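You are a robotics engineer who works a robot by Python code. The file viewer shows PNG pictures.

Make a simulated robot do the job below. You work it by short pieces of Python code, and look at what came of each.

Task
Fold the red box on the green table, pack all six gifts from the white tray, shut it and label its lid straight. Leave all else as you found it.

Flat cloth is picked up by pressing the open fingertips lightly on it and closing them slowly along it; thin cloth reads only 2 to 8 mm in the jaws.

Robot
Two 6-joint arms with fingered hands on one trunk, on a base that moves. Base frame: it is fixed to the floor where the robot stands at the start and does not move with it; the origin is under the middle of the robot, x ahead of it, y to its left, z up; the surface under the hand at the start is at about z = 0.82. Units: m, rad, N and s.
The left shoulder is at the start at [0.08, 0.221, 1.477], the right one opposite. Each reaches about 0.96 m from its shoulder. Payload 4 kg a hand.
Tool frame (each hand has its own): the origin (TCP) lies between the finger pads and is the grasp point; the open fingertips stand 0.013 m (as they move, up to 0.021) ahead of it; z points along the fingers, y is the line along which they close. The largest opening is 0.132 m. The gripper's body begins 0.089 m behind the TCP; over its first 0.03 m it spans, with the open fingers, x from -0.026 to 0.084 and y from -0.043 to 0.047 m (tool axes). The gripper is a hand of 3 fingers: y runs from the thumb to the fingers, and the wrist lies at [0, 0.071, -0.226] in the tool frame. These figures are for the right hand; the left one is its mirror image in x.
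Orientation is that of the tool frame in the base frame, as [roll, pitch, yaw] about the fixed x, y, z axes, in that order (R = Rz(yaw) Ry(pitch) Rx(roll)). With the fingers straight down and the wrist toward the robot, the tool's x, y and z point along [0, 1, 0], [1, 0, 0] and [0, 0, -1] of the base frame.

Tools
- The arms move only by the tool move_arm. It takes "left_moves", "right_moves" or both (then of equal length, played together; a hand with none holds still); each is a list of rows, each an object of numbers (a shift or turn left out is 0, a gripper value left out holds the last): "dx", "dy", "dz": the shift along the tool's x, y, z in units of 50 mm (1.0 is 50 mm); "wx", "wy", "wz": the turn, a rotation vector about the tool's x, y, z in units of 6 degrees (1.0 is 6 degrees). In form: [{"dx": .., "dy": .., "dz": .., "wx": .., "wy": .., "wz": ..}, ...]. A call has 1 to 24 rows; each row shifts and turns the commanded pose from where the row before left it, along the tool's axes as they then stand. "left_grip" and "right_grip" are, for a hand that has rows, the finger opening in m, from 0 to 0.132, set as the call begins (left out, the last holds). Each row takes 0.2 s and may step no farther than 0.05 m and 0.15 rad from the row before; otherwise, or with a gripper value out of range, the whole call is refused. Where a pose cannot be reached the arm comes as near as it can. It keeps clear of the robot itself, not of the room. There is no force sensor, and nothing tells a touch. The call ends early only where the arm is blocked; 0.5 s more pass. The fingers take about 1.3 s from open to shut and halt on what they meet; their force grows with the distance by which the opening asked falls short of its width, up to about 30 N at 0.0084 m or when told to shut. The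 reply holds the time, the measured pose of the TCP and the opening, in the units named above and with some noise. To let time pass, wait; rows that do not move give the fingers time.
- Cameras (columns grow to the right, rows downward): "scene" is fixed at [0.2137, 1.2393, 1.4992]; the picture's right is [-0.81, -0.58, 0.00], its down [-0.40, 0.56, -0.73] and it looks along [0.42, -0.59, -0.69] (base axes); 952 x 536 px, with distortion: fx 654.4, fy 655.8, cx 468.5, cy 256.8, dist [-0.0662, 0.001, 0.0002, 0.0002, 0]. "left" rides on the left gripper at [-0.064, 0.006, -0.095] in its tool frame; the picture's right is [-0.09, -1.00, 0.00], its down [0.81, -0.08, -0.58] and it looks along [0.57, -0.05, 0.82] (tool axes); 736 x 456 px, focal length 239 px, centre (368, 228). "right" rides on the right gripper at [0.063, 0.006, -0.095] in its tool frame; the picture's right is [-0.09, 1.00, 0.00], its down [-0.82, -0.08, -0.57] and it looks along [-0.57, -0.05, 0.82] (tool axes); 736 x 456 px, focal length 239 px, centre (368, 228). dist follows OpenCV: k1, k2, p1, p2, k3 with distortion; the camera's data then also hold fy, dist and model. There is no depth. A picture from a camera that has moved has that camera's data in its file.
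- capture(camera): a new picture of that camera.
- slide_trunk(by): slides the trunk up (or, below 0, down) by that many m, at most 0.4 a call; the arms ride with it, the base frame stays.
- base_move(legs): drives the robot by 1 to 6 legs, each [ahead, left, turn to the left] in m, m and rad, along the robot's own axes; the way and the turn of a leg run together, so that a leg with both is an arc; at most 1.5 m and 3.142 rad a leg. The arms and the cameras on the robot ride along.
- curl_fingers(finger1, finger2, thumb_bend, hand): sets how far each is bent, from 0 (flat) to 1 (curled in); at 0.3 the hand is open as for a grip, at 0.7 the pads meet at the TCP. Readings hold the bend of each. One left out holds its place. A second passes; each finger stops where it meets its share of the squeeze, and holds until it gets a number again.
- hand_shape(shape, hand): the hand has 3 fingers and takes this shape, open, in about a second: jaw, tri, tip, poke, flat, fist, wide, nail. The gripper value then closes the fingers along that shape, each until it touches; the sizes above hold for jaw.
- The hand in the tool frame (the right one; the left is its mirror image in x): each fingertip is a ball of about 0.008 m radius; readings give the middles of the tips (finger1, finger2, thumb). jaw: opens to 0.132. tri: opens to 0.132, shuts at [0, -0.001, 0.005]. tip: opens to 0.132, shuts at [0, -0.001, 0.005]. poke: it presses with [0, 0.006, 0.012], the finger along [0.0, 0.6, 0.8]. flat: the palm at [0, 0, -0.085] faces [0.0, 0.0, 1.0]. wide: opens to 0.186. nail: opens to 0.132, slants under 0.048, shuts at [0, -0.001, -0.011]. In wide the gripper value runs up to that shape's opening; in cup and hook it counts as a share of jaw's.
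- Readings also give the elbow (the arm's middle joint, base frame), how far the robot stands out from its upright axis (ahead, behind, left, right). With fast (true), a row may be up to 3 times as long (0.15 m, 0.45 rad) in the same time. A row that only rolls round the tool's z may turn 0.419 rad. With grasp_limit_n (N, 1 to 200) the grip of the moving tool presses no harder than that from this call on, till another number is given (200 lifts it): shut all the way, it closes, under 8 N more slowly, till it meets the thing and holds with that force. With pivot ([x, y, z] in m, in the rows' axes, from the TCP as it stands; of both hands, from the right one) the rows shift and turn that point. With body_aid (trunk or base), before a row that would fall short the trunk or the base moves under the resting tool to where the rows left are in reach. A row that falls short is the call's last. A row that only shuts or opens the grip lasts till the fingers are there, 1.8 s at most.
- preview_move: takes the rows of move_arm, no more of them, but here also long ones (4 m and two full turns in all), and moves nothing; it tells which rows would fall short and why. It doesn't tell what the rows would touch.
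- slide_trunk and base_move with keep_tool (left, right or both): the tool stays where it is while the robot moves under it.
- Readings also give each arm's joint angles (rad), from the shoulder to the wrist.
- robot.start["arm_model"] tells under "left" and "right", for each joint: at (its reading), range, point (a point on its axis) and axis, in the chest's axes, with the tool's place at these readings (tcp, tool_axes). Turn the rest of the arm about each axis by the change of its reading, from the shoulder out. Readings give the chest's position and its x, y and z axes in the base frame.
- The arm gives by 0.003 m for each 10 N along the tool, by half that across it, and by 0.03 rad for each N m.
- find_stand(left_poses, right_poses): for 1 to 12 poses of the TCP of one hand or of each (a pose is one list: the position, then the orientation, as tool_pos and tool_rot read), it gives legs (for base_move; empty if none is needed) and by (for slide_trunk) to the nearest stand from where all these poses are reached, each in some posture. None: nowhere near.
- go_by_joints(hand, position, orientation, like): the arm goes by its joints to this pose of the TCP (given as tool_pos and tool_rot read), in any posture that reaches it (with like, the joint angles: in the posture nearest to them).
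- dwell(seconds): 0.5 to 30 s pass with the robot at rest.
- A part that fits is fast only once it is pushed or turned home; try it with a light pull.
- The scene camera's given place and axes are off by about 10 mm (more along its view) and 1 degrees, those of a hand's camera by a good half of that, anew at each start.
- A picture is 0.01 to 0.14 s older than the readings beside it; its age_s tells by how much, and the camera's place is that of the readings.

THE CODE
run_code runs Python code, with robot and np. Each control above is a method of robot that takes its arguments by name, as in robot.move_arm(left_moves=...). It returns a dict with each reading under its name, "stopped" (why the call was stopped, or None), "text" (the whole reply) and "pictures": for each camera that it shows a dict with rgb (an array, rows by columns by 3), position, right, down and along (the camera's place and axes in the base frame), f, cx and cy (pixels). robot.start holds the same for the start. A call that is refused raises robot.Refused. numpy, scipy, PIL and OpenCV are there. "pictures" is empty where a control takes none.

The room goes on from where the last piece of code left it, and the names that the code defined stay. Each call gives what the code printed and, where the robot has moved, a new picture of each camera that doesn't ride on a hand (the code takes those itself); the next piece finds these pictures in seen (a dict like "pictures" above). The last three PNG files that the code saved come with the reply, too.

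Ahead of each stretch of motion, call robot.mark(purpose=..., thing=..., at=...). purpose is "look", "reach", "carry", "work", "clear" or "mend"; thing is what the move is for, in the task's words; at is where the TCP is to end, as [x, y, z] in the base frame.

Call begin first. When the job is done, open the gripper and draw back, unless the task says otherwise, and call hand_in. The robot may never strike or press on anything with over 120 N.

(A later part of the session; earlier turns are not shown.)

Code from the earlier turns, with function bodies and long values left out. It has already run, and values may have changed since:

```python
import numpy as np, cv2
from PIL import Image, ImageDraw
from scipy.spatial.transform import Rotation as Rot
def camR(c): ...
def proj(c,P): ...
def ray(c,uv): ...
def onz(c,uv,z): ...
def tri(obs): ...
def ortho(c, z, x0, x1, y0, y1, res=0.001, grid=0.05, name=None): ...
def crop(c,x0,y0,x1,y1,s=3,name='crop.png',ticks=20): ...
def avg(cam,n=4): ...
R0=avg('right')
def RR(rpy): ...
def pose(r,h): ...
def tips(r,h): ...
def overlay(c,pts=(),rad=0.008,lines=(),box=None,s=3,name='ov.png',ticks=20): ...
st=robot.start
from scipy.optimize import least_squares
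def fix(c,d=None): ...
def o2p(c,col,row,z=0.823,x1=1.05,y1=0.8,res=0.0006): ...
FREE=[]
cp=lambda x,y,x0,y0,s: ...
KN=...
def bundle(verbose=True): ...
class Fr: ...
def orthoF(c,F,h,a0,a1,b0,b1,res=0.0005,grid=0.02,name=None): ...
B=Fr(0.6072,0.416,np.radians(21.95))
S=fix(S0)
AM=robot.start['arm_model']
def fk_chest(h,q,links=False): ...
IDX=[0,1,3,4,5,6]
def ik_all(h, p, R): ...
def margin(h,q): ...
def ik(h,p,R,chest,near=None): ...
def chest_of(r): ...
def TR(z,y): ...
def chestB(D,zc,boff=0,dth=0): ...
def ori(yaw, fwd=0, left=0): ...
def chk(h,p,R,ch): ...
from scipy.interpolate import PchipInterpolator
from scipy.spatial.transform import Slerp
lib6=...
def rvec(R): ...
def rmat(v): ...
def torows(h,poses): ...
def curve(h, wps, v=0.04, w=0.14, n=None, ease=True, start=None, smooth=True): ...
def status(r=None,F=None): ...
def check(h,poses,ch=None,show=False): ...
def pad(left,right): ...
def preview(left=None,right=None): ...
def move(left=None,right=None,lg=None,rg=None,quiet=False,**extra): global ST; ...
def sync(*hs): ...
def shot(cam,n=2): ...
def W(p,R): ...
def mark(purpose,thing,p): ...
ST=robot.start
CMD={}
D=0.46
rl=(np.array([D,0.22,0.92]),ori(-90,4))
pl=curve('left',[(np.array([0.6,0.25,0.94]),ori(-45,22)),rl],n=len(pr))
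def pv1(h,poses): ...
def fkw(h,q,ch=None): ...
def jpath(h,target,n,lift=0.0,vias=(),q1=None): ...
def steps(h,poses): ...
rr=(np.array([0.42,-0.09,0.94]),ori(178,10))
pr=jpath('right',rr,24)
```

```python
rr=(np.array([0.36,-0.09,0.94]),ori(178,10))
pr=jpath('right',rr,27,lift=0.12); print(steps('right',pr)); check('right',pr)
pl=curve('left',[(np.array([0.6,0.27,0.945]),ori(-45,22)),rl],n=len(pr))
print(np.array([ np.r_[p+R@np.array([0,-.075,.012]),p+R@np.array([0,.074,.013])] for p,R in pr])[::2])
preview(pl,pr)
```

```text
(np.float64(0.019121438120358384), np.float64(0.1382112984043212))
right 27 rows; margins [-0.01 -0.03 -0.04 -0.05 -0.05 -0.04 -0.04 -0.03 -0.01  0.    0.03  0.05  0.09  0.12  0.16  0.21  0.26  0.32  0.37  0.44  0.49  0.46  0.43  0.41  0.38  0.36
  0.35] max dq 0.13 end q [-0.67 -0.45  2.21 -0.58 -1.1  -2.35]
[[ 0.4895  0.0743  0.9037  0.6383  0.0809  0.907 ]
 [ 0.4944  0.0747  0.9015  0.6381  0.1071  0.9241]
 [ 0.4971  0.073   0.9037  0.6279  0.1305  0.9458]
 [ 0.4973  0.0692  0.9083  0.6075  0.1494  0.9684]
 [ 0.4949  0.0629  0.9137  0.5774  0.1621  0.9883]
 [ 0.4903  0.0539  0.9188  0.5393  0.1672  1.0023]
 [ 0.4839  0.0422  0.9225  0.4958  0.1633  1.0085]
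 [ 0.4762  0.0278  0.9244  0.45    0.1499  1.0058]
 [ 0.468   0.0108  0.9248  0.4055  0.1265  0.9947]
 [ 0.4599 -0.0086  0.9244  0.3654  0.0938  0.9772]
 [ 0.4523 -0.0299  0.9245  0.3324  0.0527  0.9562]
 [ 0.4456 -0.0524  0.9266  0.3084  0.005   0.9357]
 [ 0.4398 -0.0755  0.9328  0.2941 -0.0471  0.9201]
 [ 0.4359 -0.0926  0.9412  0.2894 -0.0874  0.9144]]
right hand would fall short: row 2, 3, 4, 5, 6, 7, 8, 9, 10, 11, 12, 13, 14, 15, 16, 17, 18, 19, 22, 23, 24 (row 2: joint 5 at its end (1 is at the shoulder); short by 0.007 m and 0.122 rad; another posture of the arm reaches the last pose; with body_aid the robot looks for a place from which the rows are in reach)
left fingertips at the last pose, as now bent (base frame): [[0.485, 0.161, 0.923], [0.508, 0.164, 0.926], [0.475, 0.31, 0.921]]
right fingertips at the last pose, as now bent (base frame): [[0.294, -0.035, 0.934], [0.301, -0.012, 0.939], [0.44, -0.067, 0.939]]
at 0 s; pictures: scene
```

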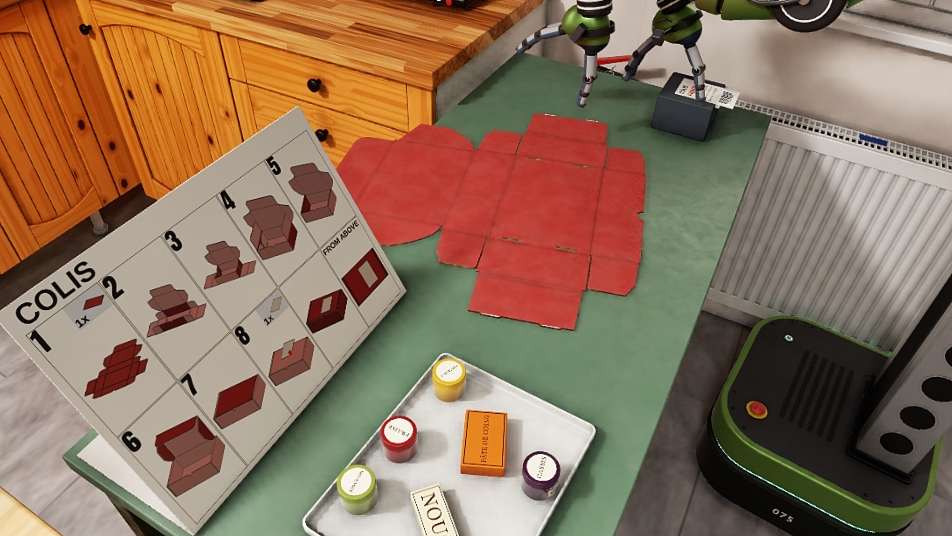

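```python
lib7=r'''
def fkv(h,Q,ch):
    m=AM[h]; n=len(Q); R=np.tile(np.eye(3),(n,1,1)); t=np.zeros((n,3)); el=None
    for i in IDX:
        ax=np.array(m['axis'][i]); p=np.array(m['point'][i])
        if i==3: el=R@p+t
        Ri=Rot.from_rotvec(np.outer(Q[:,i]-m['at'][i],ax/np.linalg.norm(ax))).as_matrix()
        t=np.einsum('nij,nj->ni',R,p-Ri@p)+t; R=R@Ri
    A=np.array(m['tool_axes']).T; U,_,Vt=np.linalg.svd(A); A=U@Vt
    U,_,Vt=np.linalg.svd(ch[1]); C=U@Vt
    return ch[0]+(R@np.array(m['tcp'])+t)@C.T, C@R@A, ch[0]+el@C.T
def handS(h,op=0.132,tp=None,bow=None):
    sx=1 if h=='right' else -1
    if tp is None: tp=[[.012*sx,op/2+.008,.005],[-.012*sx,op/2+.008,.005],[0,-op/2-.009,.004]]
    S=[]
    for t,b,sg in zip(tp,[[.013*sx,.034,-.097],[-.013*sx,.034,-.097],[0,-.03,-.097]],[1,1,-1]):
        t=np.array(t); b=np.array(b); Ln=np.linalg.norm(t-b)
        bw=bow if bow is not None else np.sqrt(max(0.114**2-Ln**2,0))*0.42
        for s in np.linspace(0,1,11): S.append(np.r_[b+(t-b)*s+[0,sg*bw*4*s*(1-s),0],0.0115-0.0035*s])
    S+=[[0,.003,-.128,.046],[.066*sx,.006,-.107,.022],[.04*sx,.006,-.125,.025],[0,.035,-.18,.04],[0,.071,-.226,.048]]
    return np.array(S)
def sdbox(P,box):
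    c,R,hs=box; d=np.abs((P-c)@R)-hs
    return np.linalg.norm(np.maximum(d,0),axis=-1)+np.minimum(d.max(-1),0)
def mkbox(c,yaw,hs): return (np.array(c,float),Rot.from_euler('z',yaw).as_matrix(),np.array(hs,float))
def spheres(S,P,R): return P[:,None,:]+np.einsum('nij,kj->nki',R,S[:,:3])
def clearance(S,poses,obs):
    P=np.array([p[0] for p in poses]); R=np.array([p[1] for p in poses]); X=spheres(S,P,R)
    return {k:(sdbox(X,b)-S[:,3]) for k,b in obs.items()}
def report(S,poses,obs,lim=0.02):
    for k,d in clearance(S,poses,obs).items():
        if d.min()<lim:
            i,j=np.unravel_index(d.argmin(),d.shape); print('   near',k,'%.4f'%d.min(),'row',i,'sphere',j)
def armS(h,ps=None,op=0.132):
    p,R=ps or CMD[h]; S=handS(h,op); X=p+S[:,:3]@R.T; q=ik(h,p,R,chest_of(ST),np.array(ST[h+'_joint angles']))
    el=fkv(h,q[None],chest_of(ST))[2][0]; w=X[-1]
    return np.vstack([np.c_[X,S[:,3]]]+[np.r_[w+(el-w)*s,0.055] for s in np.linspace(0.1,1,8)])
def plan(h,target,obs={},S=None,clr=0.015,other=None,n=None,mg=0.07,nc=3,init=None,v=0.04,w=0.14,q1=None,start=None,oclr=0.04):
    from scipy.special import comb
    ch=chest_of(ST); ch=(ch[0]+[0.002,0,-0.003],ch[1]); S=handS(h) if S is None else S
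    q0=np.array(ST[h+'_joint angles']); c0=start or CMD[h]
    if start is not None: q0=[s for s in ik_all(h,ch[1].T@(c0[0]-ch[0]),ch[1].T@c0[1]) if s[5]<0][0]
    if q1 is None: q1=[s for s in ik_all(h,ch[1].T@(target[0]-ch[0]),ch[1].T@target[1]) if s[5]<0][0]
    deg=nc+1; rg=np.array(AM[h]['range'])[IDX]
    Pe,Re,_=fkv(h,np.array([q0,q1]),ch); e0=(c0[0]-Pe[0],rvec(c0[1]@Re[0].T)); e1=(target[0]-Pe[1],rvec(target[1]@Re[1].T))
    def traj(x,s):
        C=np.linspace(q0,q1,deg+1); C[1:-1][:,IDX]+=x.reshape(nc,6)
        Q=np.array([comb(deg,k)*s**k*(1-s)**(deg-k) for k in range(deg+1)]).T@C
        P,R,el=fkv(h,Q,ch); s=s[:,None]
        return Q,P+e0[0]*(1-s)+e1[0]*s,Rot.from_rotvec(e0[1]*(1-s)+e1[1]*s).as_matrix()@R,el
    s=np.linspace(0,1,41); _,P,R,_=traj(np.zeros(6*nc),s); X=spheres(S,P,R)
    need={}
    for k,b in obs.items():
        d=sdbox(X,b)-S[:,3]; need[k]=np.minimum(clr,np.minimum(d[0][None]+0.12*s[:,None],d[-1][None]+0.12*(1-s[:,None])))
    mgs=np.minimum(mg,np.minimum(margin(h,q0)+0.8*s,margin(h,q1)+0.8*(1-s)))[:,None]
    def res(x):
        Q,P,R,el=traj(x,s); X=spheres(S,P,R); Qi=Q[:,IDX]
        r=[np.diff(Qi,axis=0).ravel()*0.5,np.diff(P,axis=0).ravel()*8,(Rot.from_matrix(R[:-1]).inv()*Rot.from_matrix(R[1:])).as_rotvec().ravel()*1.0]
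        r.append(8*np.maximum(0,mgs-np.minimum(Qi-rg[:,0],rg[:,1]-Qi)).ravel())
        for k,b in obs.items(): r.append(60*np.maximum(0,need[k]-(sdbox(X,b)-S[:,3])).max(1))
        if other is not None:
            FA=X[:,-1:,:]+(el-X[:,-1])[:,None,:]*np.linspace(.15,.9,5)[None,:,None]
            XX=np.concatenate([X[:,::2],X[:,-5:],FA],1); rr=np.r_[S[::2,3],S[-5:,3],[.055]*5]
            d=np.linalg.norm(XX[:,:,None]-other[None,None,:,:3],axis=-1)-rr[None,:,None]-other[None,None,:,3]
            d=d.min((1,2)); r.append(30*np.maximum(0,min(oclr,d[0],d[-1])-d))
        return np.concatenate(r)
    x0=np.zeros(6*nc) if init is None else np.tile(init,nc)
    o=least_squares(res,x0,max_nfev=80)
    t=np.linspace(0,1,300); _,P,R,_=traj(o.x,t); Rr=Rot.from_matrix(R)
    c=np.r_[0,np.cumsum(np.maximum(np.linalg.norm(np.diff(P,axis=0),axis=1)/v,(Rr[:-1].inv()*Rr[1:]).magnitude()/w))]
    n=max(n or 0,int(np.ceil(c[-1]+1))); wt=np.ones(n); wt[0]=wt[-1]=0.5
    _,P,R,_=traj(o.x,np.interp(np.cumsum(wt)/wt.sum()*c[-1],c,t))
    out=list(zip(P,R)); out[-1]=target
    check(h,out); report(S,out,obs,clr-0.002)
    return out
'''
exec(lib7)
TH=np.radians(7.4)
ROOM={'table':mkbox([0.60,0.55,0.7705],TH,[0.292,0.63,0.05]),'disp':mkbox([0.512,0.02,0.85],TH,[0.062,0.055,0.044]),'label':mkbox([0.49,0.01,0.89],TH,[0.06,0.042,0.004]),
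 'counter':mkbox([1.27,0.04,0.8],TH,[0.3,0.3,0.11]),'board':mkbox([0.735,0.955,0.96],TH,[0.095,0.215,0.145]),'tray':mkbox([0.43,0.93,0.845],np.radians(4),[0.115,0.15,0.03])}
pr=plan('right',rr,ROOM,w=0.149,init=np.array([0,0.2,-0.1,0,0,0]))
pl=curve('left',[(np.array([0.6,0.27,0.945]),ori(-45,22)),rl],n=len(pr))
preview(pl,pr); print(steps('right',pr))
overlay(S,lines=[[b[0]+b[1]@(b[2]*np.array(s)) for s in [(1,1,1),(1,-1,1),(-1,-1,1),(-1,1,1),(1,1,1),(1,1,-1),(1,-1,-1),(1,-1,1),(-1,-1,1),(-1,-1,-1),(-1,1,-1),(-1,1,1)]] for b in ROOM.values()],s=1,name='a.png',ticks=0);
```

```text
right 25 rows; margins [0.02 0.05 0.07 0.08 0.08 0.07 0.07 0.07 0.07 0.08 0.1  0.12 0.15 0.18 0.23 0.28 0.34 0.4  0.47 0.5  0.47 0.44 0.4  0.37 0.35] max dq 0.16 end q [-0.67 -0.45  2.21 -0.58 -1.1  -2.35]
   near disp 0.0124 row 0 sphere 32
every row is in reach
left fingertips at the last pose, as now bent (base frame): [[0.456, 0.148, 0.916], [0.479, 0.149, 0.918], [0.463, 0.297, 0.917]]
right fingertips at the last pose, as now bent (base frame): [[0.292, -0.089, 0.925], [0.295, -0.065, 0.926], [0.44, -0.092, 0.95]]
(np.float64(0.021075076459157974), np.float64(0.14575960521064016))
at 0 s; pictures: scene, a.png
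```

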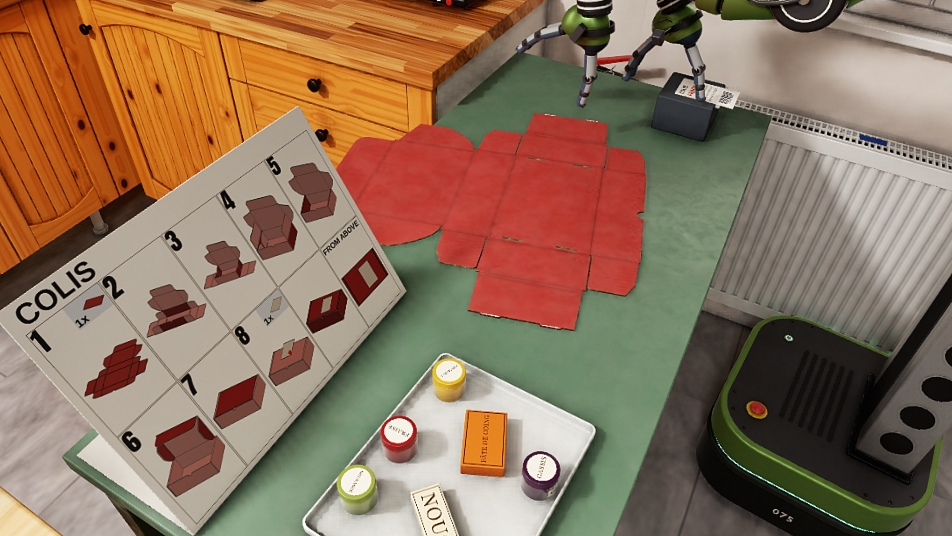

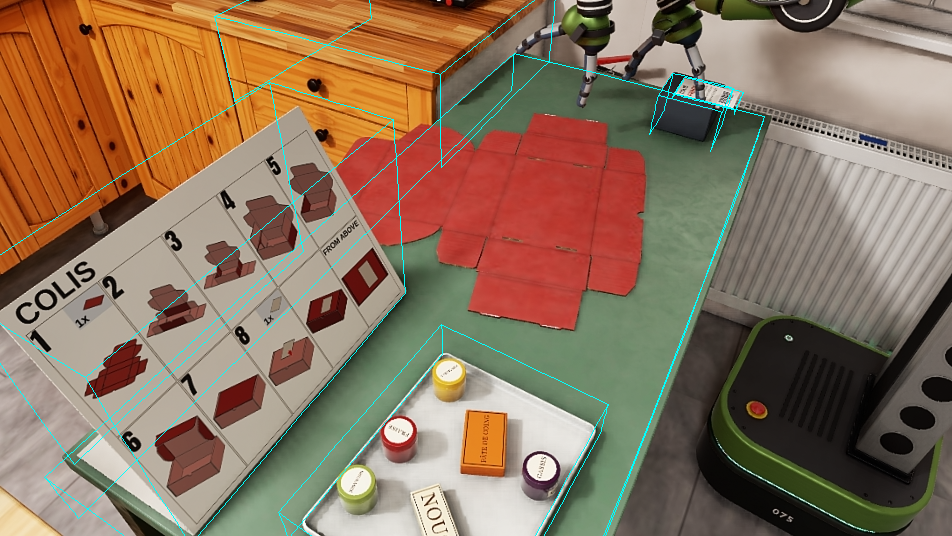

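```python
rr=(np.array([0.36,-0.09,0.94]),ori(170,10))
pr=plan('right',rr,ROOM,w=0.149,init=np.array([0,0.2,-0.1,0,0,0]))
pl=curve('left',[(np.array([0.6,0.27,0.945]),ori(-45,22)),rl],n=len(pr))
mark('reach','red box',rr[0])
ST=robot.hand_shape(shape='nail',hand='right')
move(pl,pr,rg=0.044)
print(ST['right_fingertips'],ST['right_bend'],ST['stands out'])
def leg_to(x,y,th):
    x0,y0,t0=ST['robot x, y, heading']; d=Rot.from_euler('z',-t0).as_matrix()[:2,:2]@np.array([x-x0,y-y0]); t=th-t0
    V=np.eye(2) if abs(t)<1e-6 else np.array([[np.sin(t),np.cos(t)-1],[1-np.cos(t),np.sin(t)]])/t
    return [float(a) for a in np.r_[np.linalg.solve(V,d),t]]
R1=shot('right'); L1=shot('left')
crop(R1,0,0,736,456,2,'r.png',0);crop(L1,0,0,736,456,2,'l.png',0);
```

```text
right 24 rows; margins [0.02 0.05 0.07 0.08 0.08 0.07 0.07 0.07 0.07 0.08 0.1  0.12 0.15 0.19 0.23 0.28 0.34 0.41 0.47 0.48 0.45 0.42 0.38 0.36] max dq 0.16 end q [-0.7  -0.43  2.2  -0.66 -1.2  -2.2 ]
   near disp 0.0126 row 0 sphere 32
left tcp [-0.2113 -0.1271  0.1   ] err [-1.5 -0.3  0.5] [ 0.2 -0.2  0. ] open 0.1322 jaw q [-0.2  -0.03  1.84 -0.73 -1.83 -1.53]
   tips [[-0.2501, -0.1912, 0.094], [-0.2271, -0.1998, 0.0961], [-0.1837, -0.0579, 0.0969]]
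right tcp [-0.4214 -0.3772  0.1221] err [-2.9 -0.3  2.6] [ 0.2 -0.1 -0. ] open 0.0441 nail q [-0.7  -0.43  2.21 -0.66 -1.2  -2.19]
   tips [[-0.4535, -0.3714, 0.1277], [-0.4414, -0.3506, 0.1283], [-0.3971, -0.3932, 0.1388]]
t 7.0 stopped None chest z 1.4772
[[0.0118, 0.0289, -0.0111], [-0.0123, 0.0296, -0.011], [0.0002, -0.0314, -0.0115]] [0.61, 0.61, 0.48] [0.486, 0.29, 0.306, 0.374]
at 7 s; pictures: scene, r.png, l.png
```

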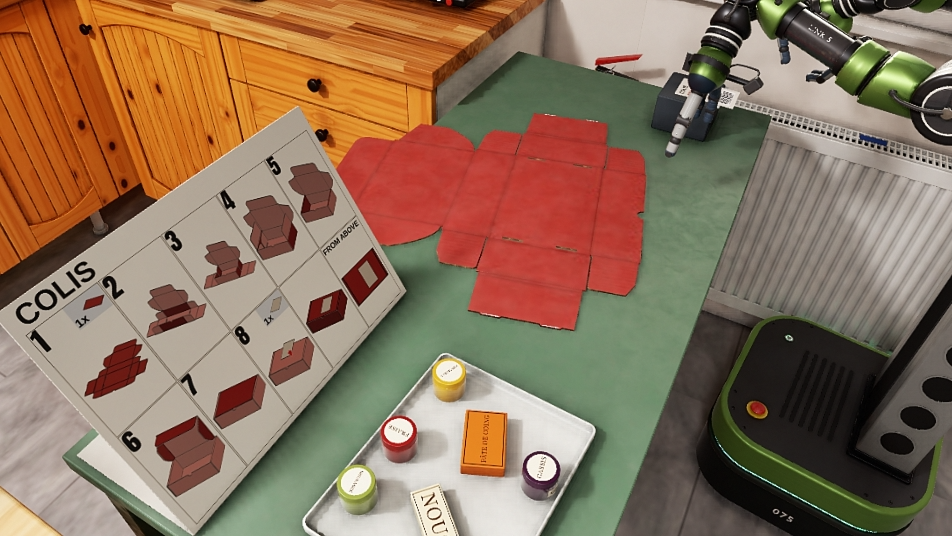

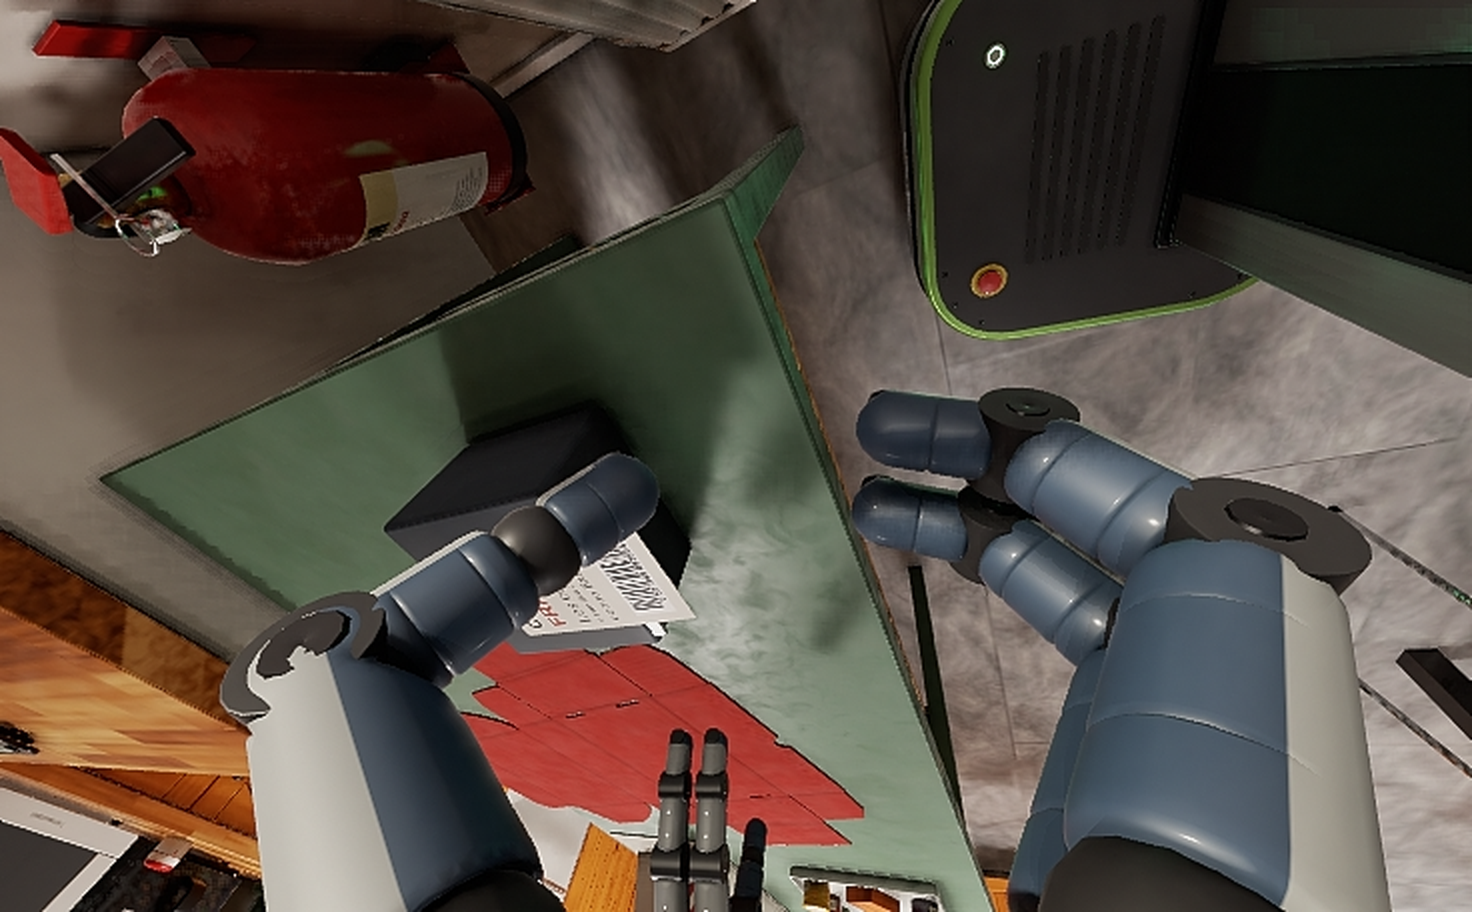

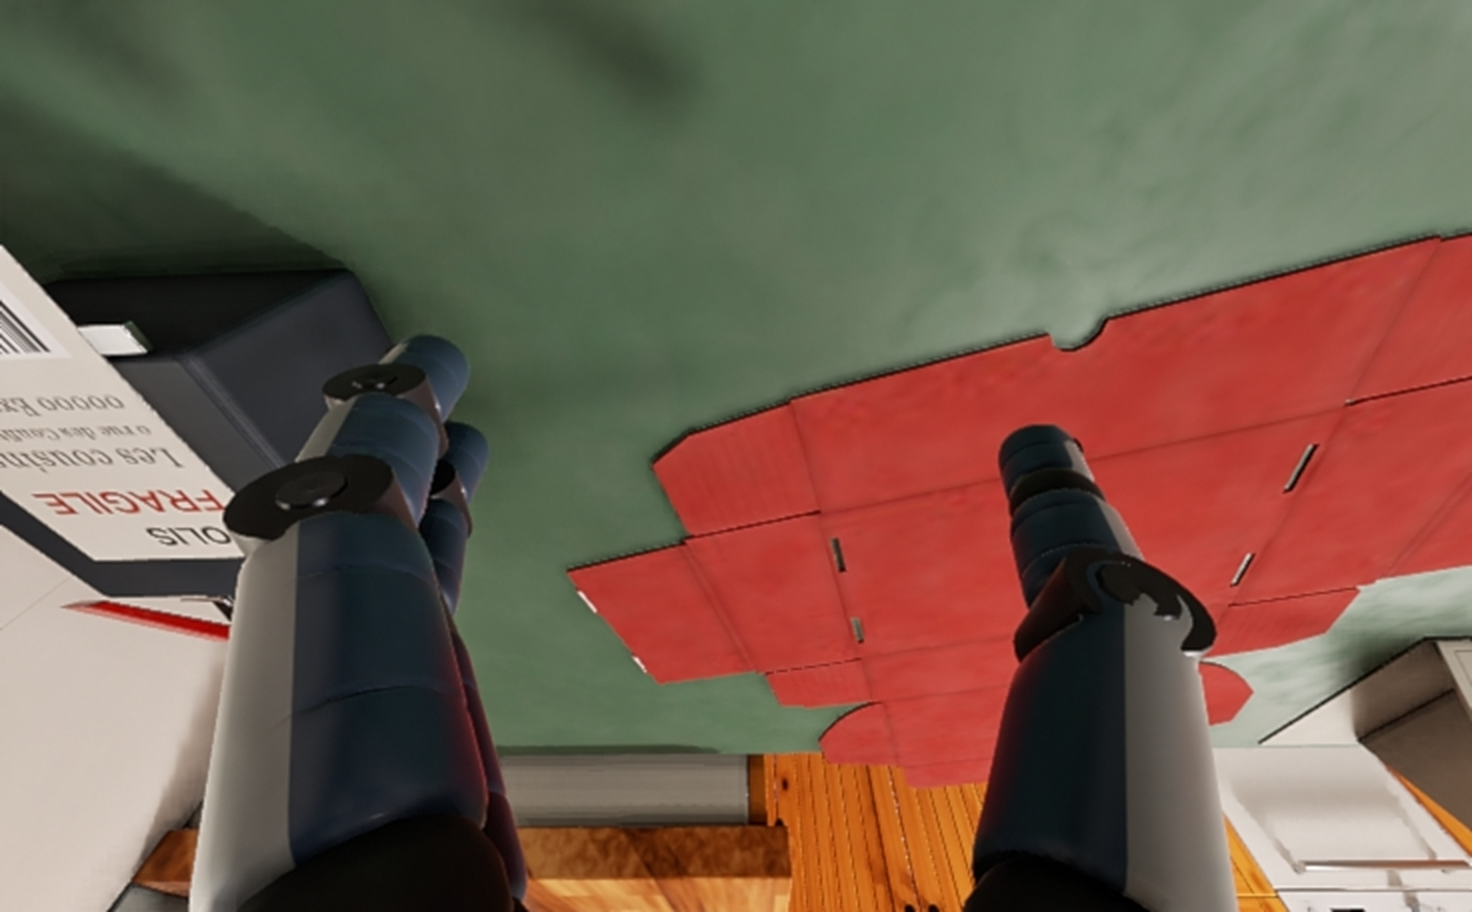

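```python
def intool(c,r,h,uv,x):
    p,R=pose(r,h); o=R.T@(c['position']-p); d=R.T@ray(c,uv); return o+d*(x-o[0])/d[0]
for nm,uv,x in [('f dist',(1028,408),.021),('f mid',(1265,517),.022),('f tip',(895,428),.012),('f nail',(876,394),.012),('t dist',(535,545),.002),('t mid',(305,640),.009),('t tip',(620,492),0)]:
    print(nm,intool(R1,ST,'right',(uv[0]/2,uv[1]/2),x))
for nm,uv,x in [('jaw f dist',(1133,387),.021),('jaw f mid',(1212,502),.022),('jaw t dist',(450,500),.002),('t mid',(385,600),.009)]:
    print(nm,intool(fix(R0),st,'right',(uv[0]/2,uv[1]/2),x))
ST1=ST
tgt=B.w([-D,0,0]); lg_=leg_to(tgt[0],tgt[1],B.th); print(lg_)
mark('reach','red box',B.w([-0.10,-0.09,0.12]))
ST=robot.base_move(legs=[lg_]); print(ST['robot x, y, heading'],tgt,B.th); sync(); status()
R2=shot('right'); L2=shot('left'); S2=shot('scene'); ST2=ST
crop(R2,0,0,736,456,2,'r.png',0);crop(L2,0,0,736,456,2,'l.png',0);
```

```text
f dist [ 0.021   0.0488 -0.0276]
f mid [ 0.022   0.0606 -0.0564]
f tip [ 0.012   0.031  -0.0167]
f nail [ 0.012   0.0307 -0.0024]
t dist [ 0.002  -0.0396 -0.0323]
t mid [ 0.009  -0.0627 -0.0558]
t tip [ 0.     -0.0271 -0.0154]
jaw f dist [ 0.021   0.0682 -0.0199]
jaw f mid [ 0.022   0.0571 -0.0508]
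jaw t dist [ 0.002  -0.068  -0.0138]
t mid [ 0.009  -0.0584 -0.0473]
[0.23009832706067346, 0.20540192649735542, 0.3830997708127553]
[0.1887, 0.2396, 0.38] [0.1805 0.2441 0.8205] 0.3830997708127553
left tcp [0.0037 0.2127 0.0991] err [0. 0. 0.] [0. 0. 0.] open 0.1322 jaw q [-0.2  -0.03  1.84 -0.73 -1.83 -1.53]
   tips [[-0.0084, 0.1388, 0.0932], [0.0161, 0.1394, 0.0953], [0.0035, 0.2873, 0.0959]]
right tcp [-0.0982 -0.0957  0.1217] err [0. 0. 0.] [0. 0. 0.] open 0.0441 nail q [-0.7  -0.43  2.21 -0.66 -1.2  -2.19]
   tips [[-0.1302, -0.1022, 0.1273], [-0.1266, -0.0784, 0.1279], [-0.0698, -0.1016, 0.1384]]
t 9.8 stopped None chest z 1.4762
at 10 s; pictures: scene, r.png, l.png
```

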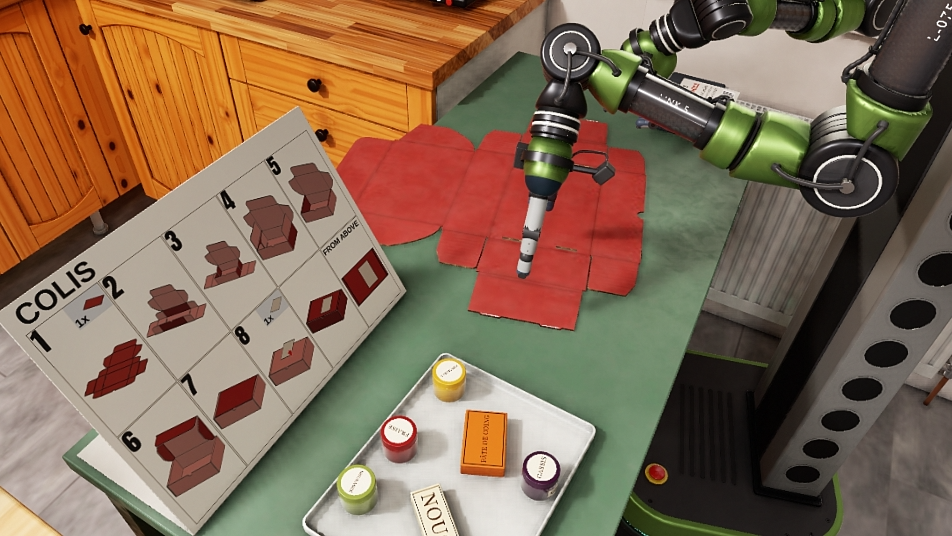

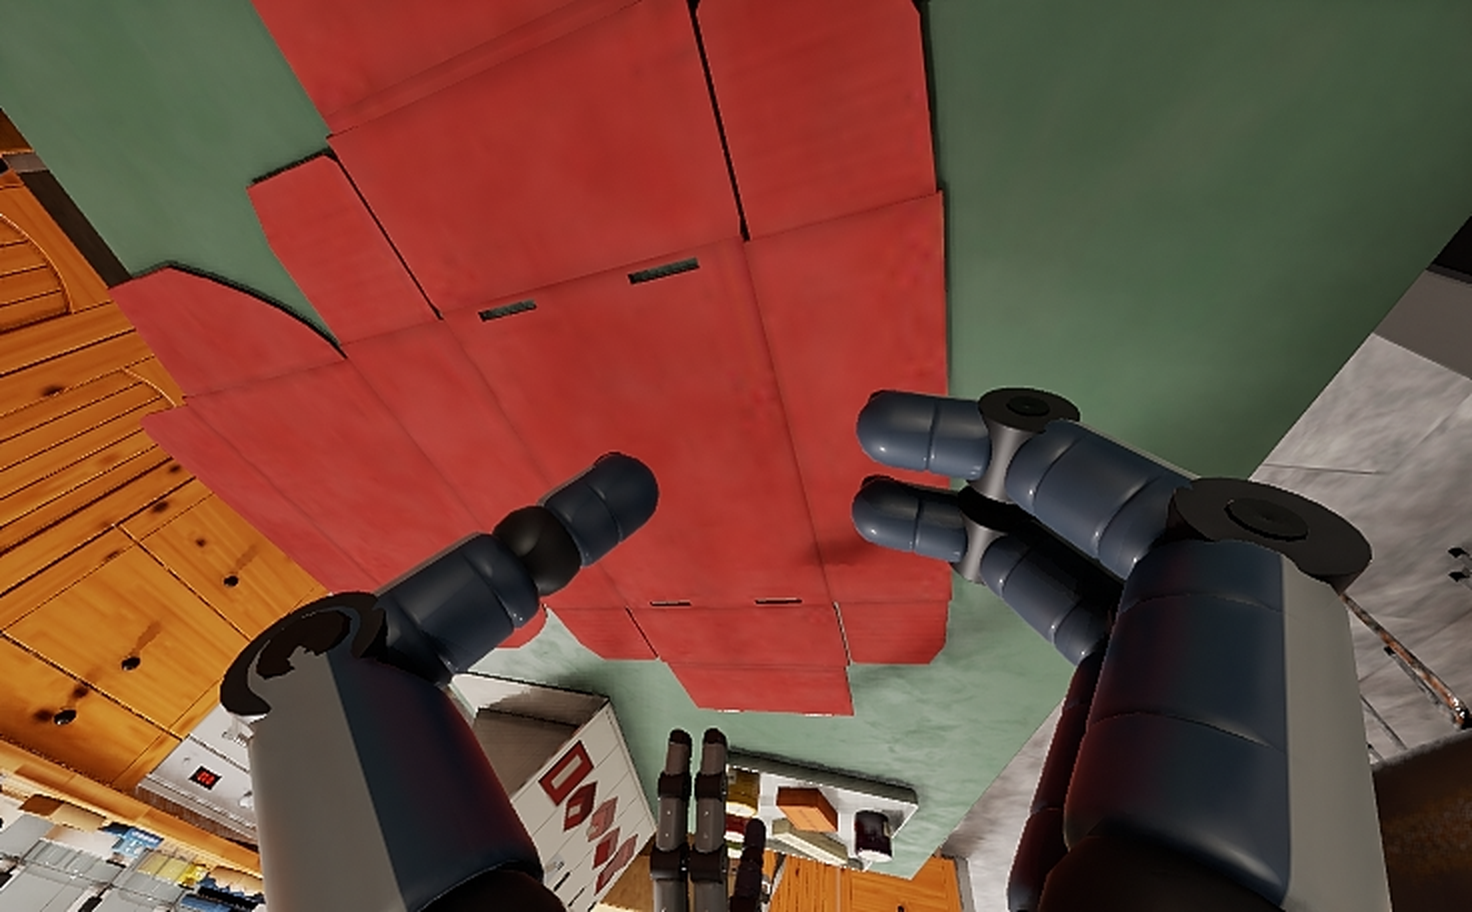

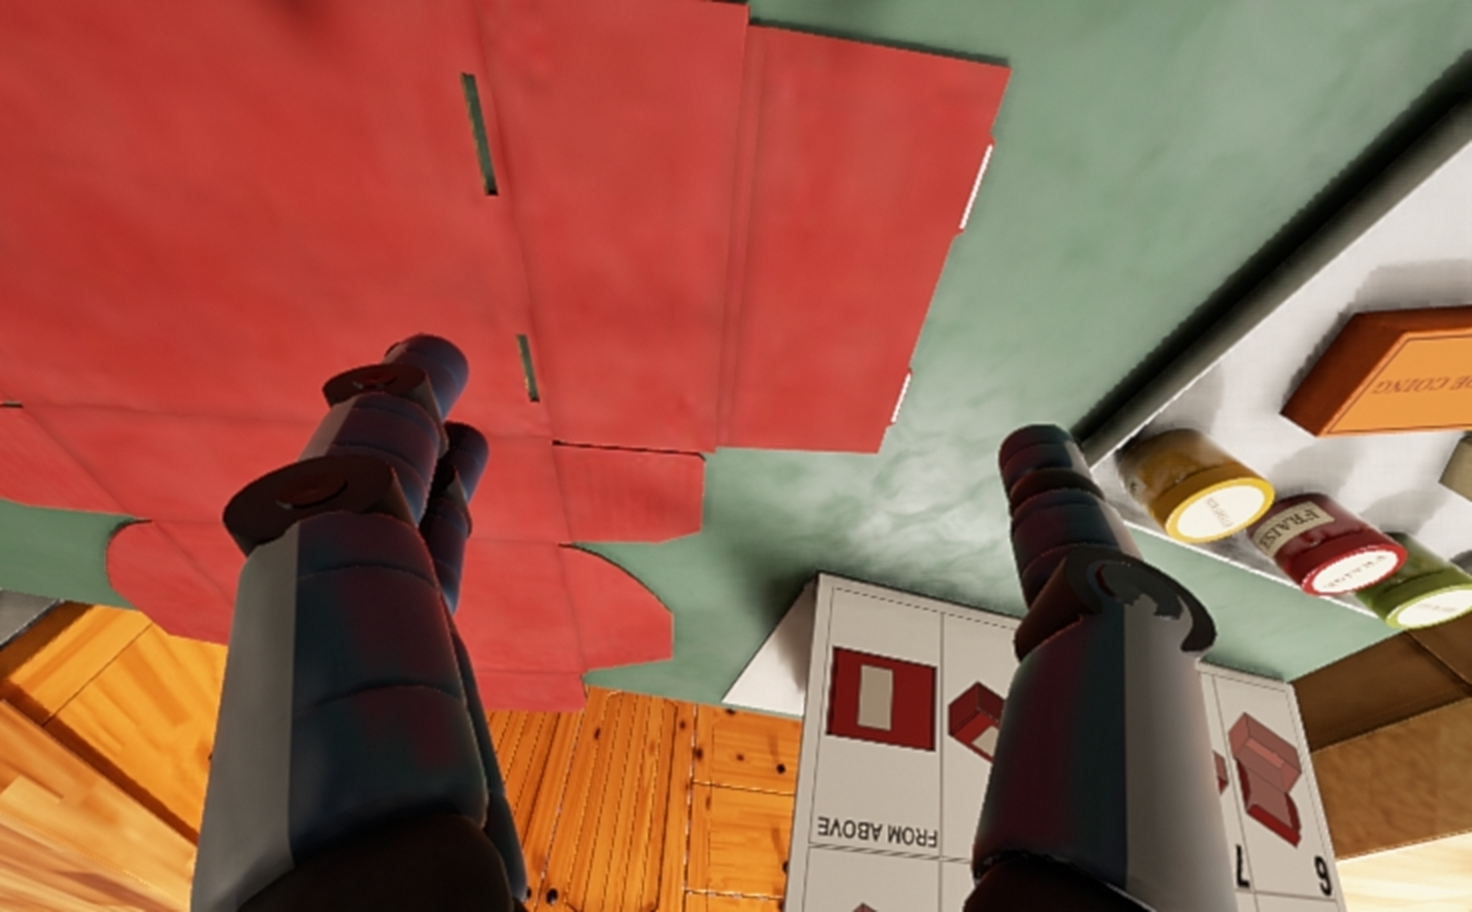

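```python
h2=lambda x,y:np.array([x/2-.25,y/2-.25])
def add(i,*ob):
    if i is None: FREE.append(([(c,h2(*u)) for c,u in ob],True))
    else: FREE[i][0].extend([(c,h2(*u)) for c,u in ob])
add(0,(L1,(657,683))); add(1,(L1,(567,571))); add(2,(R2,(441,319)),(L2,(21,405))); add(3,(R2,(746,240)),(L1,(819,513))); add(4,(L2,(553,441)))
add(5,(L2,(879,452))); add(6,(R2,(109,288))); add(7,(R2,(247,187))); add(8,(R2,(508,311)),(L1,(857,630))); add(9,(R2,(670,604)),(L2,(528,368)),(L1,(1243,569))); add(10,(L1,(1068,351)))
add(None,(R2,(663,270)),(L1,(838,555))); add(None,(R2,(778,601)),(L2,(479,134)),(L1,(1300,468))); add(None,(R2,(853,715)),(L2,(1010,68))); add(None,(R2,(836,603)),(L1,(1346,403)))
KN.append((S2,tips(ST2,'left')[2],np.array([523.5,271.5]),1.5))
zt,P=bundle(); print(B.l(P))
lib8=r'''
HA,HB,HH=0.081,0.1225,0.079
def panels(A=None,F=None):
    # returns name -> (polygon in world, frame); angles in degrees, 0 = flat
    F=F or B; A={**dict(f=0,k=0,lid=0,tuck=0,dl=0,dr=0,efl=0,efr=0,ekl=0,ekr=0,sl=0,sr=0,tl=0,tr=0,il=0,ir=0),**(A or {})}
    out={}
    def child(par,o,d,ang):
        # frame: x away from the hinge, z inner normal
        Pp,Rp=par; d=np.array([d[0],d[1],0.]); z=np.array([0,0,1.]); y=np.cross(z,d)
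        return Pp+Rp@np.array([o[0],o[1],0.]), Rp@np.array([d,y,z]).T@Rot.from_euler('y',-ang,degrees=True).as_matrix()
    def put(n,fr,poly): out[n]=(fr[0]+np.c_[np.array(poly),np.zeros(len(poly))]@fr[1].T,fr,np.array(poly))
    rect=lambda l,w,w2=None:[(0,-w),(l,-(w2 or w)),(l,w2 or w),(0,w)]
    b=(F.w([0,0,0.0015]),F.R); put('base',b,[(-HA,-HB),(HA,-HB),(HA,HB),(-HA,HB)])
    f=child(b,(-HA,0),(-1,0),A['f']); put('front',f,rect(0.078,0.1215))
    k=child(b,(HA,0),(1,0),A['k']); put('back',k,rect(HH,0.1215))
    for w,nm,sg in [(f,'f',-1),(k,'k',1)]:
        for s,sn in [(1,'l'),(-1,'r')]:
            ys=s*sg; e=child(w,(0,ys*0.1215),(0,ys),A['e'+nm+sn])
            put('e'+nm+sn,e,[(x,-ys*y) for x,y in [(0,.0035),(.077,.0035),(.077,.059),(.052,.072),(0,.076)]])
    l=child(k,(HH,0),(1,0),A['lid']); put('lid',l,rect(0.158,0.1135))
    t=child(l,(0.158,0),(1,0),A['tuck']); put('tuck',t,[(0,-.111),(.055,-.109),(.066,-.104),(.071,-.09),(.071,.09),(.066,.104),(.055,.109),(0,.111)])
    for s,sn in [(1,'l'),(-1,'r')]:
        d=child(l,(0,s*0.1135),(0,s),A['d'+sn]); put('d'+sn,d,[(x,-s*y) for x,y in [(0,0),(.027,.011),(.05,.035),(.07,.067),(.07,.125),(0,.149)]])
        o=child(b,(0,s*HB),(0,s),A['s'+sn]); put('s'+sn,o,rect(0.080,0.082))
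        tp=child(o,(0.080,0),(1,0),A['t'+sn]); put('t'+sn,tp,rect(0.0055,0.078))
        i=child(tp,(0.0055,0),(1,0),A['i'+sn]); put('i'+sn,i,rect(0.0775,0.078,0.0755))
    return out
def plines(A=None,F=None,only=None): return [np.vstack([v[0],v[0][:1]]) for k,v in panels(A,F).items() if only is None or k in only]
def pobs(A=None,F=None,skip=()):
    o={}
    for k,(Pw,fr,poly) in panels(A,F).items():
        if k in skip: continue
        lo,hi=poly.min(0),poly.max(0); o[k]=(fr[0]+fr[1]@np.r_[(lo+hi)/2,0],fr[1],np.r_[(hi-lo)/2,0.001])
    return o
'''
exec(lib8)
```

```text
{'scene': array([ 0.006 , -0.0025, -0.0032, -0.0181, -0.0123,  0.0141]), 'left': array([-0.0028,  0.0009,  0.0003, -0.0076,  0.0039, -0.0023]), 'right': array([-0.0034, -0.0006, -0.0021, -0.0055,  0.0018,  0.0041])} zt 0.8232789699320989 rms 0.4526498276741249 1.5895271341200186
sd z 0.0009394391189892924 [0.001  0.0006 0.0012]
[[ 0.0746 -0.2843  0.0032]
 [-0.0755 -0.2841  0.0024]
 [ 0.0837 -0.1209  0.0023]
 [-0.083  -0.1214  0.0029]
 [ 0.0835  0.1254  0.0022]
 [ 0.0751  0.2887  0.0028]
 [ 0.2853 -0.1819  0.0028]
 [ 0.1402 -0.1983  0.0029]
 [ 0.0429 -0.1171  0.0029]
 [ 0.0431  0.1211  0.0027]
 [-0.1493 -0.0017  0.0032]
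 [ 0.1396  0.2013  0.0024]
 [-0.194  -0.3096  0.0753]
 [-0.2143 -0.3851  0.0743]
 [-0.3045 -0.2803  0.0742]
 [-0.0437 -0.1175  0.0032]
 [-0.0436  0.1209  0.0027]
 [-0.0753  0.2881  0.0026]
 [-0.0836  0.1244  0.0031]]
at 10 s; pictures: none, as the robot has not moved
```

```python
B=Fr(*B.w([0,0.0018,0])[:2],B.th,0.8212)
R2=fix(R2);L2=fix(L2);S2=fix(S2);R1=fix(R1)
def gam(im,g=0.6): return Image.fromarray((255*(np.array(im)/255.)**g).astype(np.uint8))
gam(overlay(R2,tips(ST2,'right'),box=(400,180,560,300),s=8,name=None)).save('a.png')
gam(crop(R1,250,200,470,400,6,None)).save('b.png')
overlay(R2,lines=plines(),s=2,name='c.png',ticks=0);
```

```text
at 10 s; pictures: a.png, b.png, c.png
```

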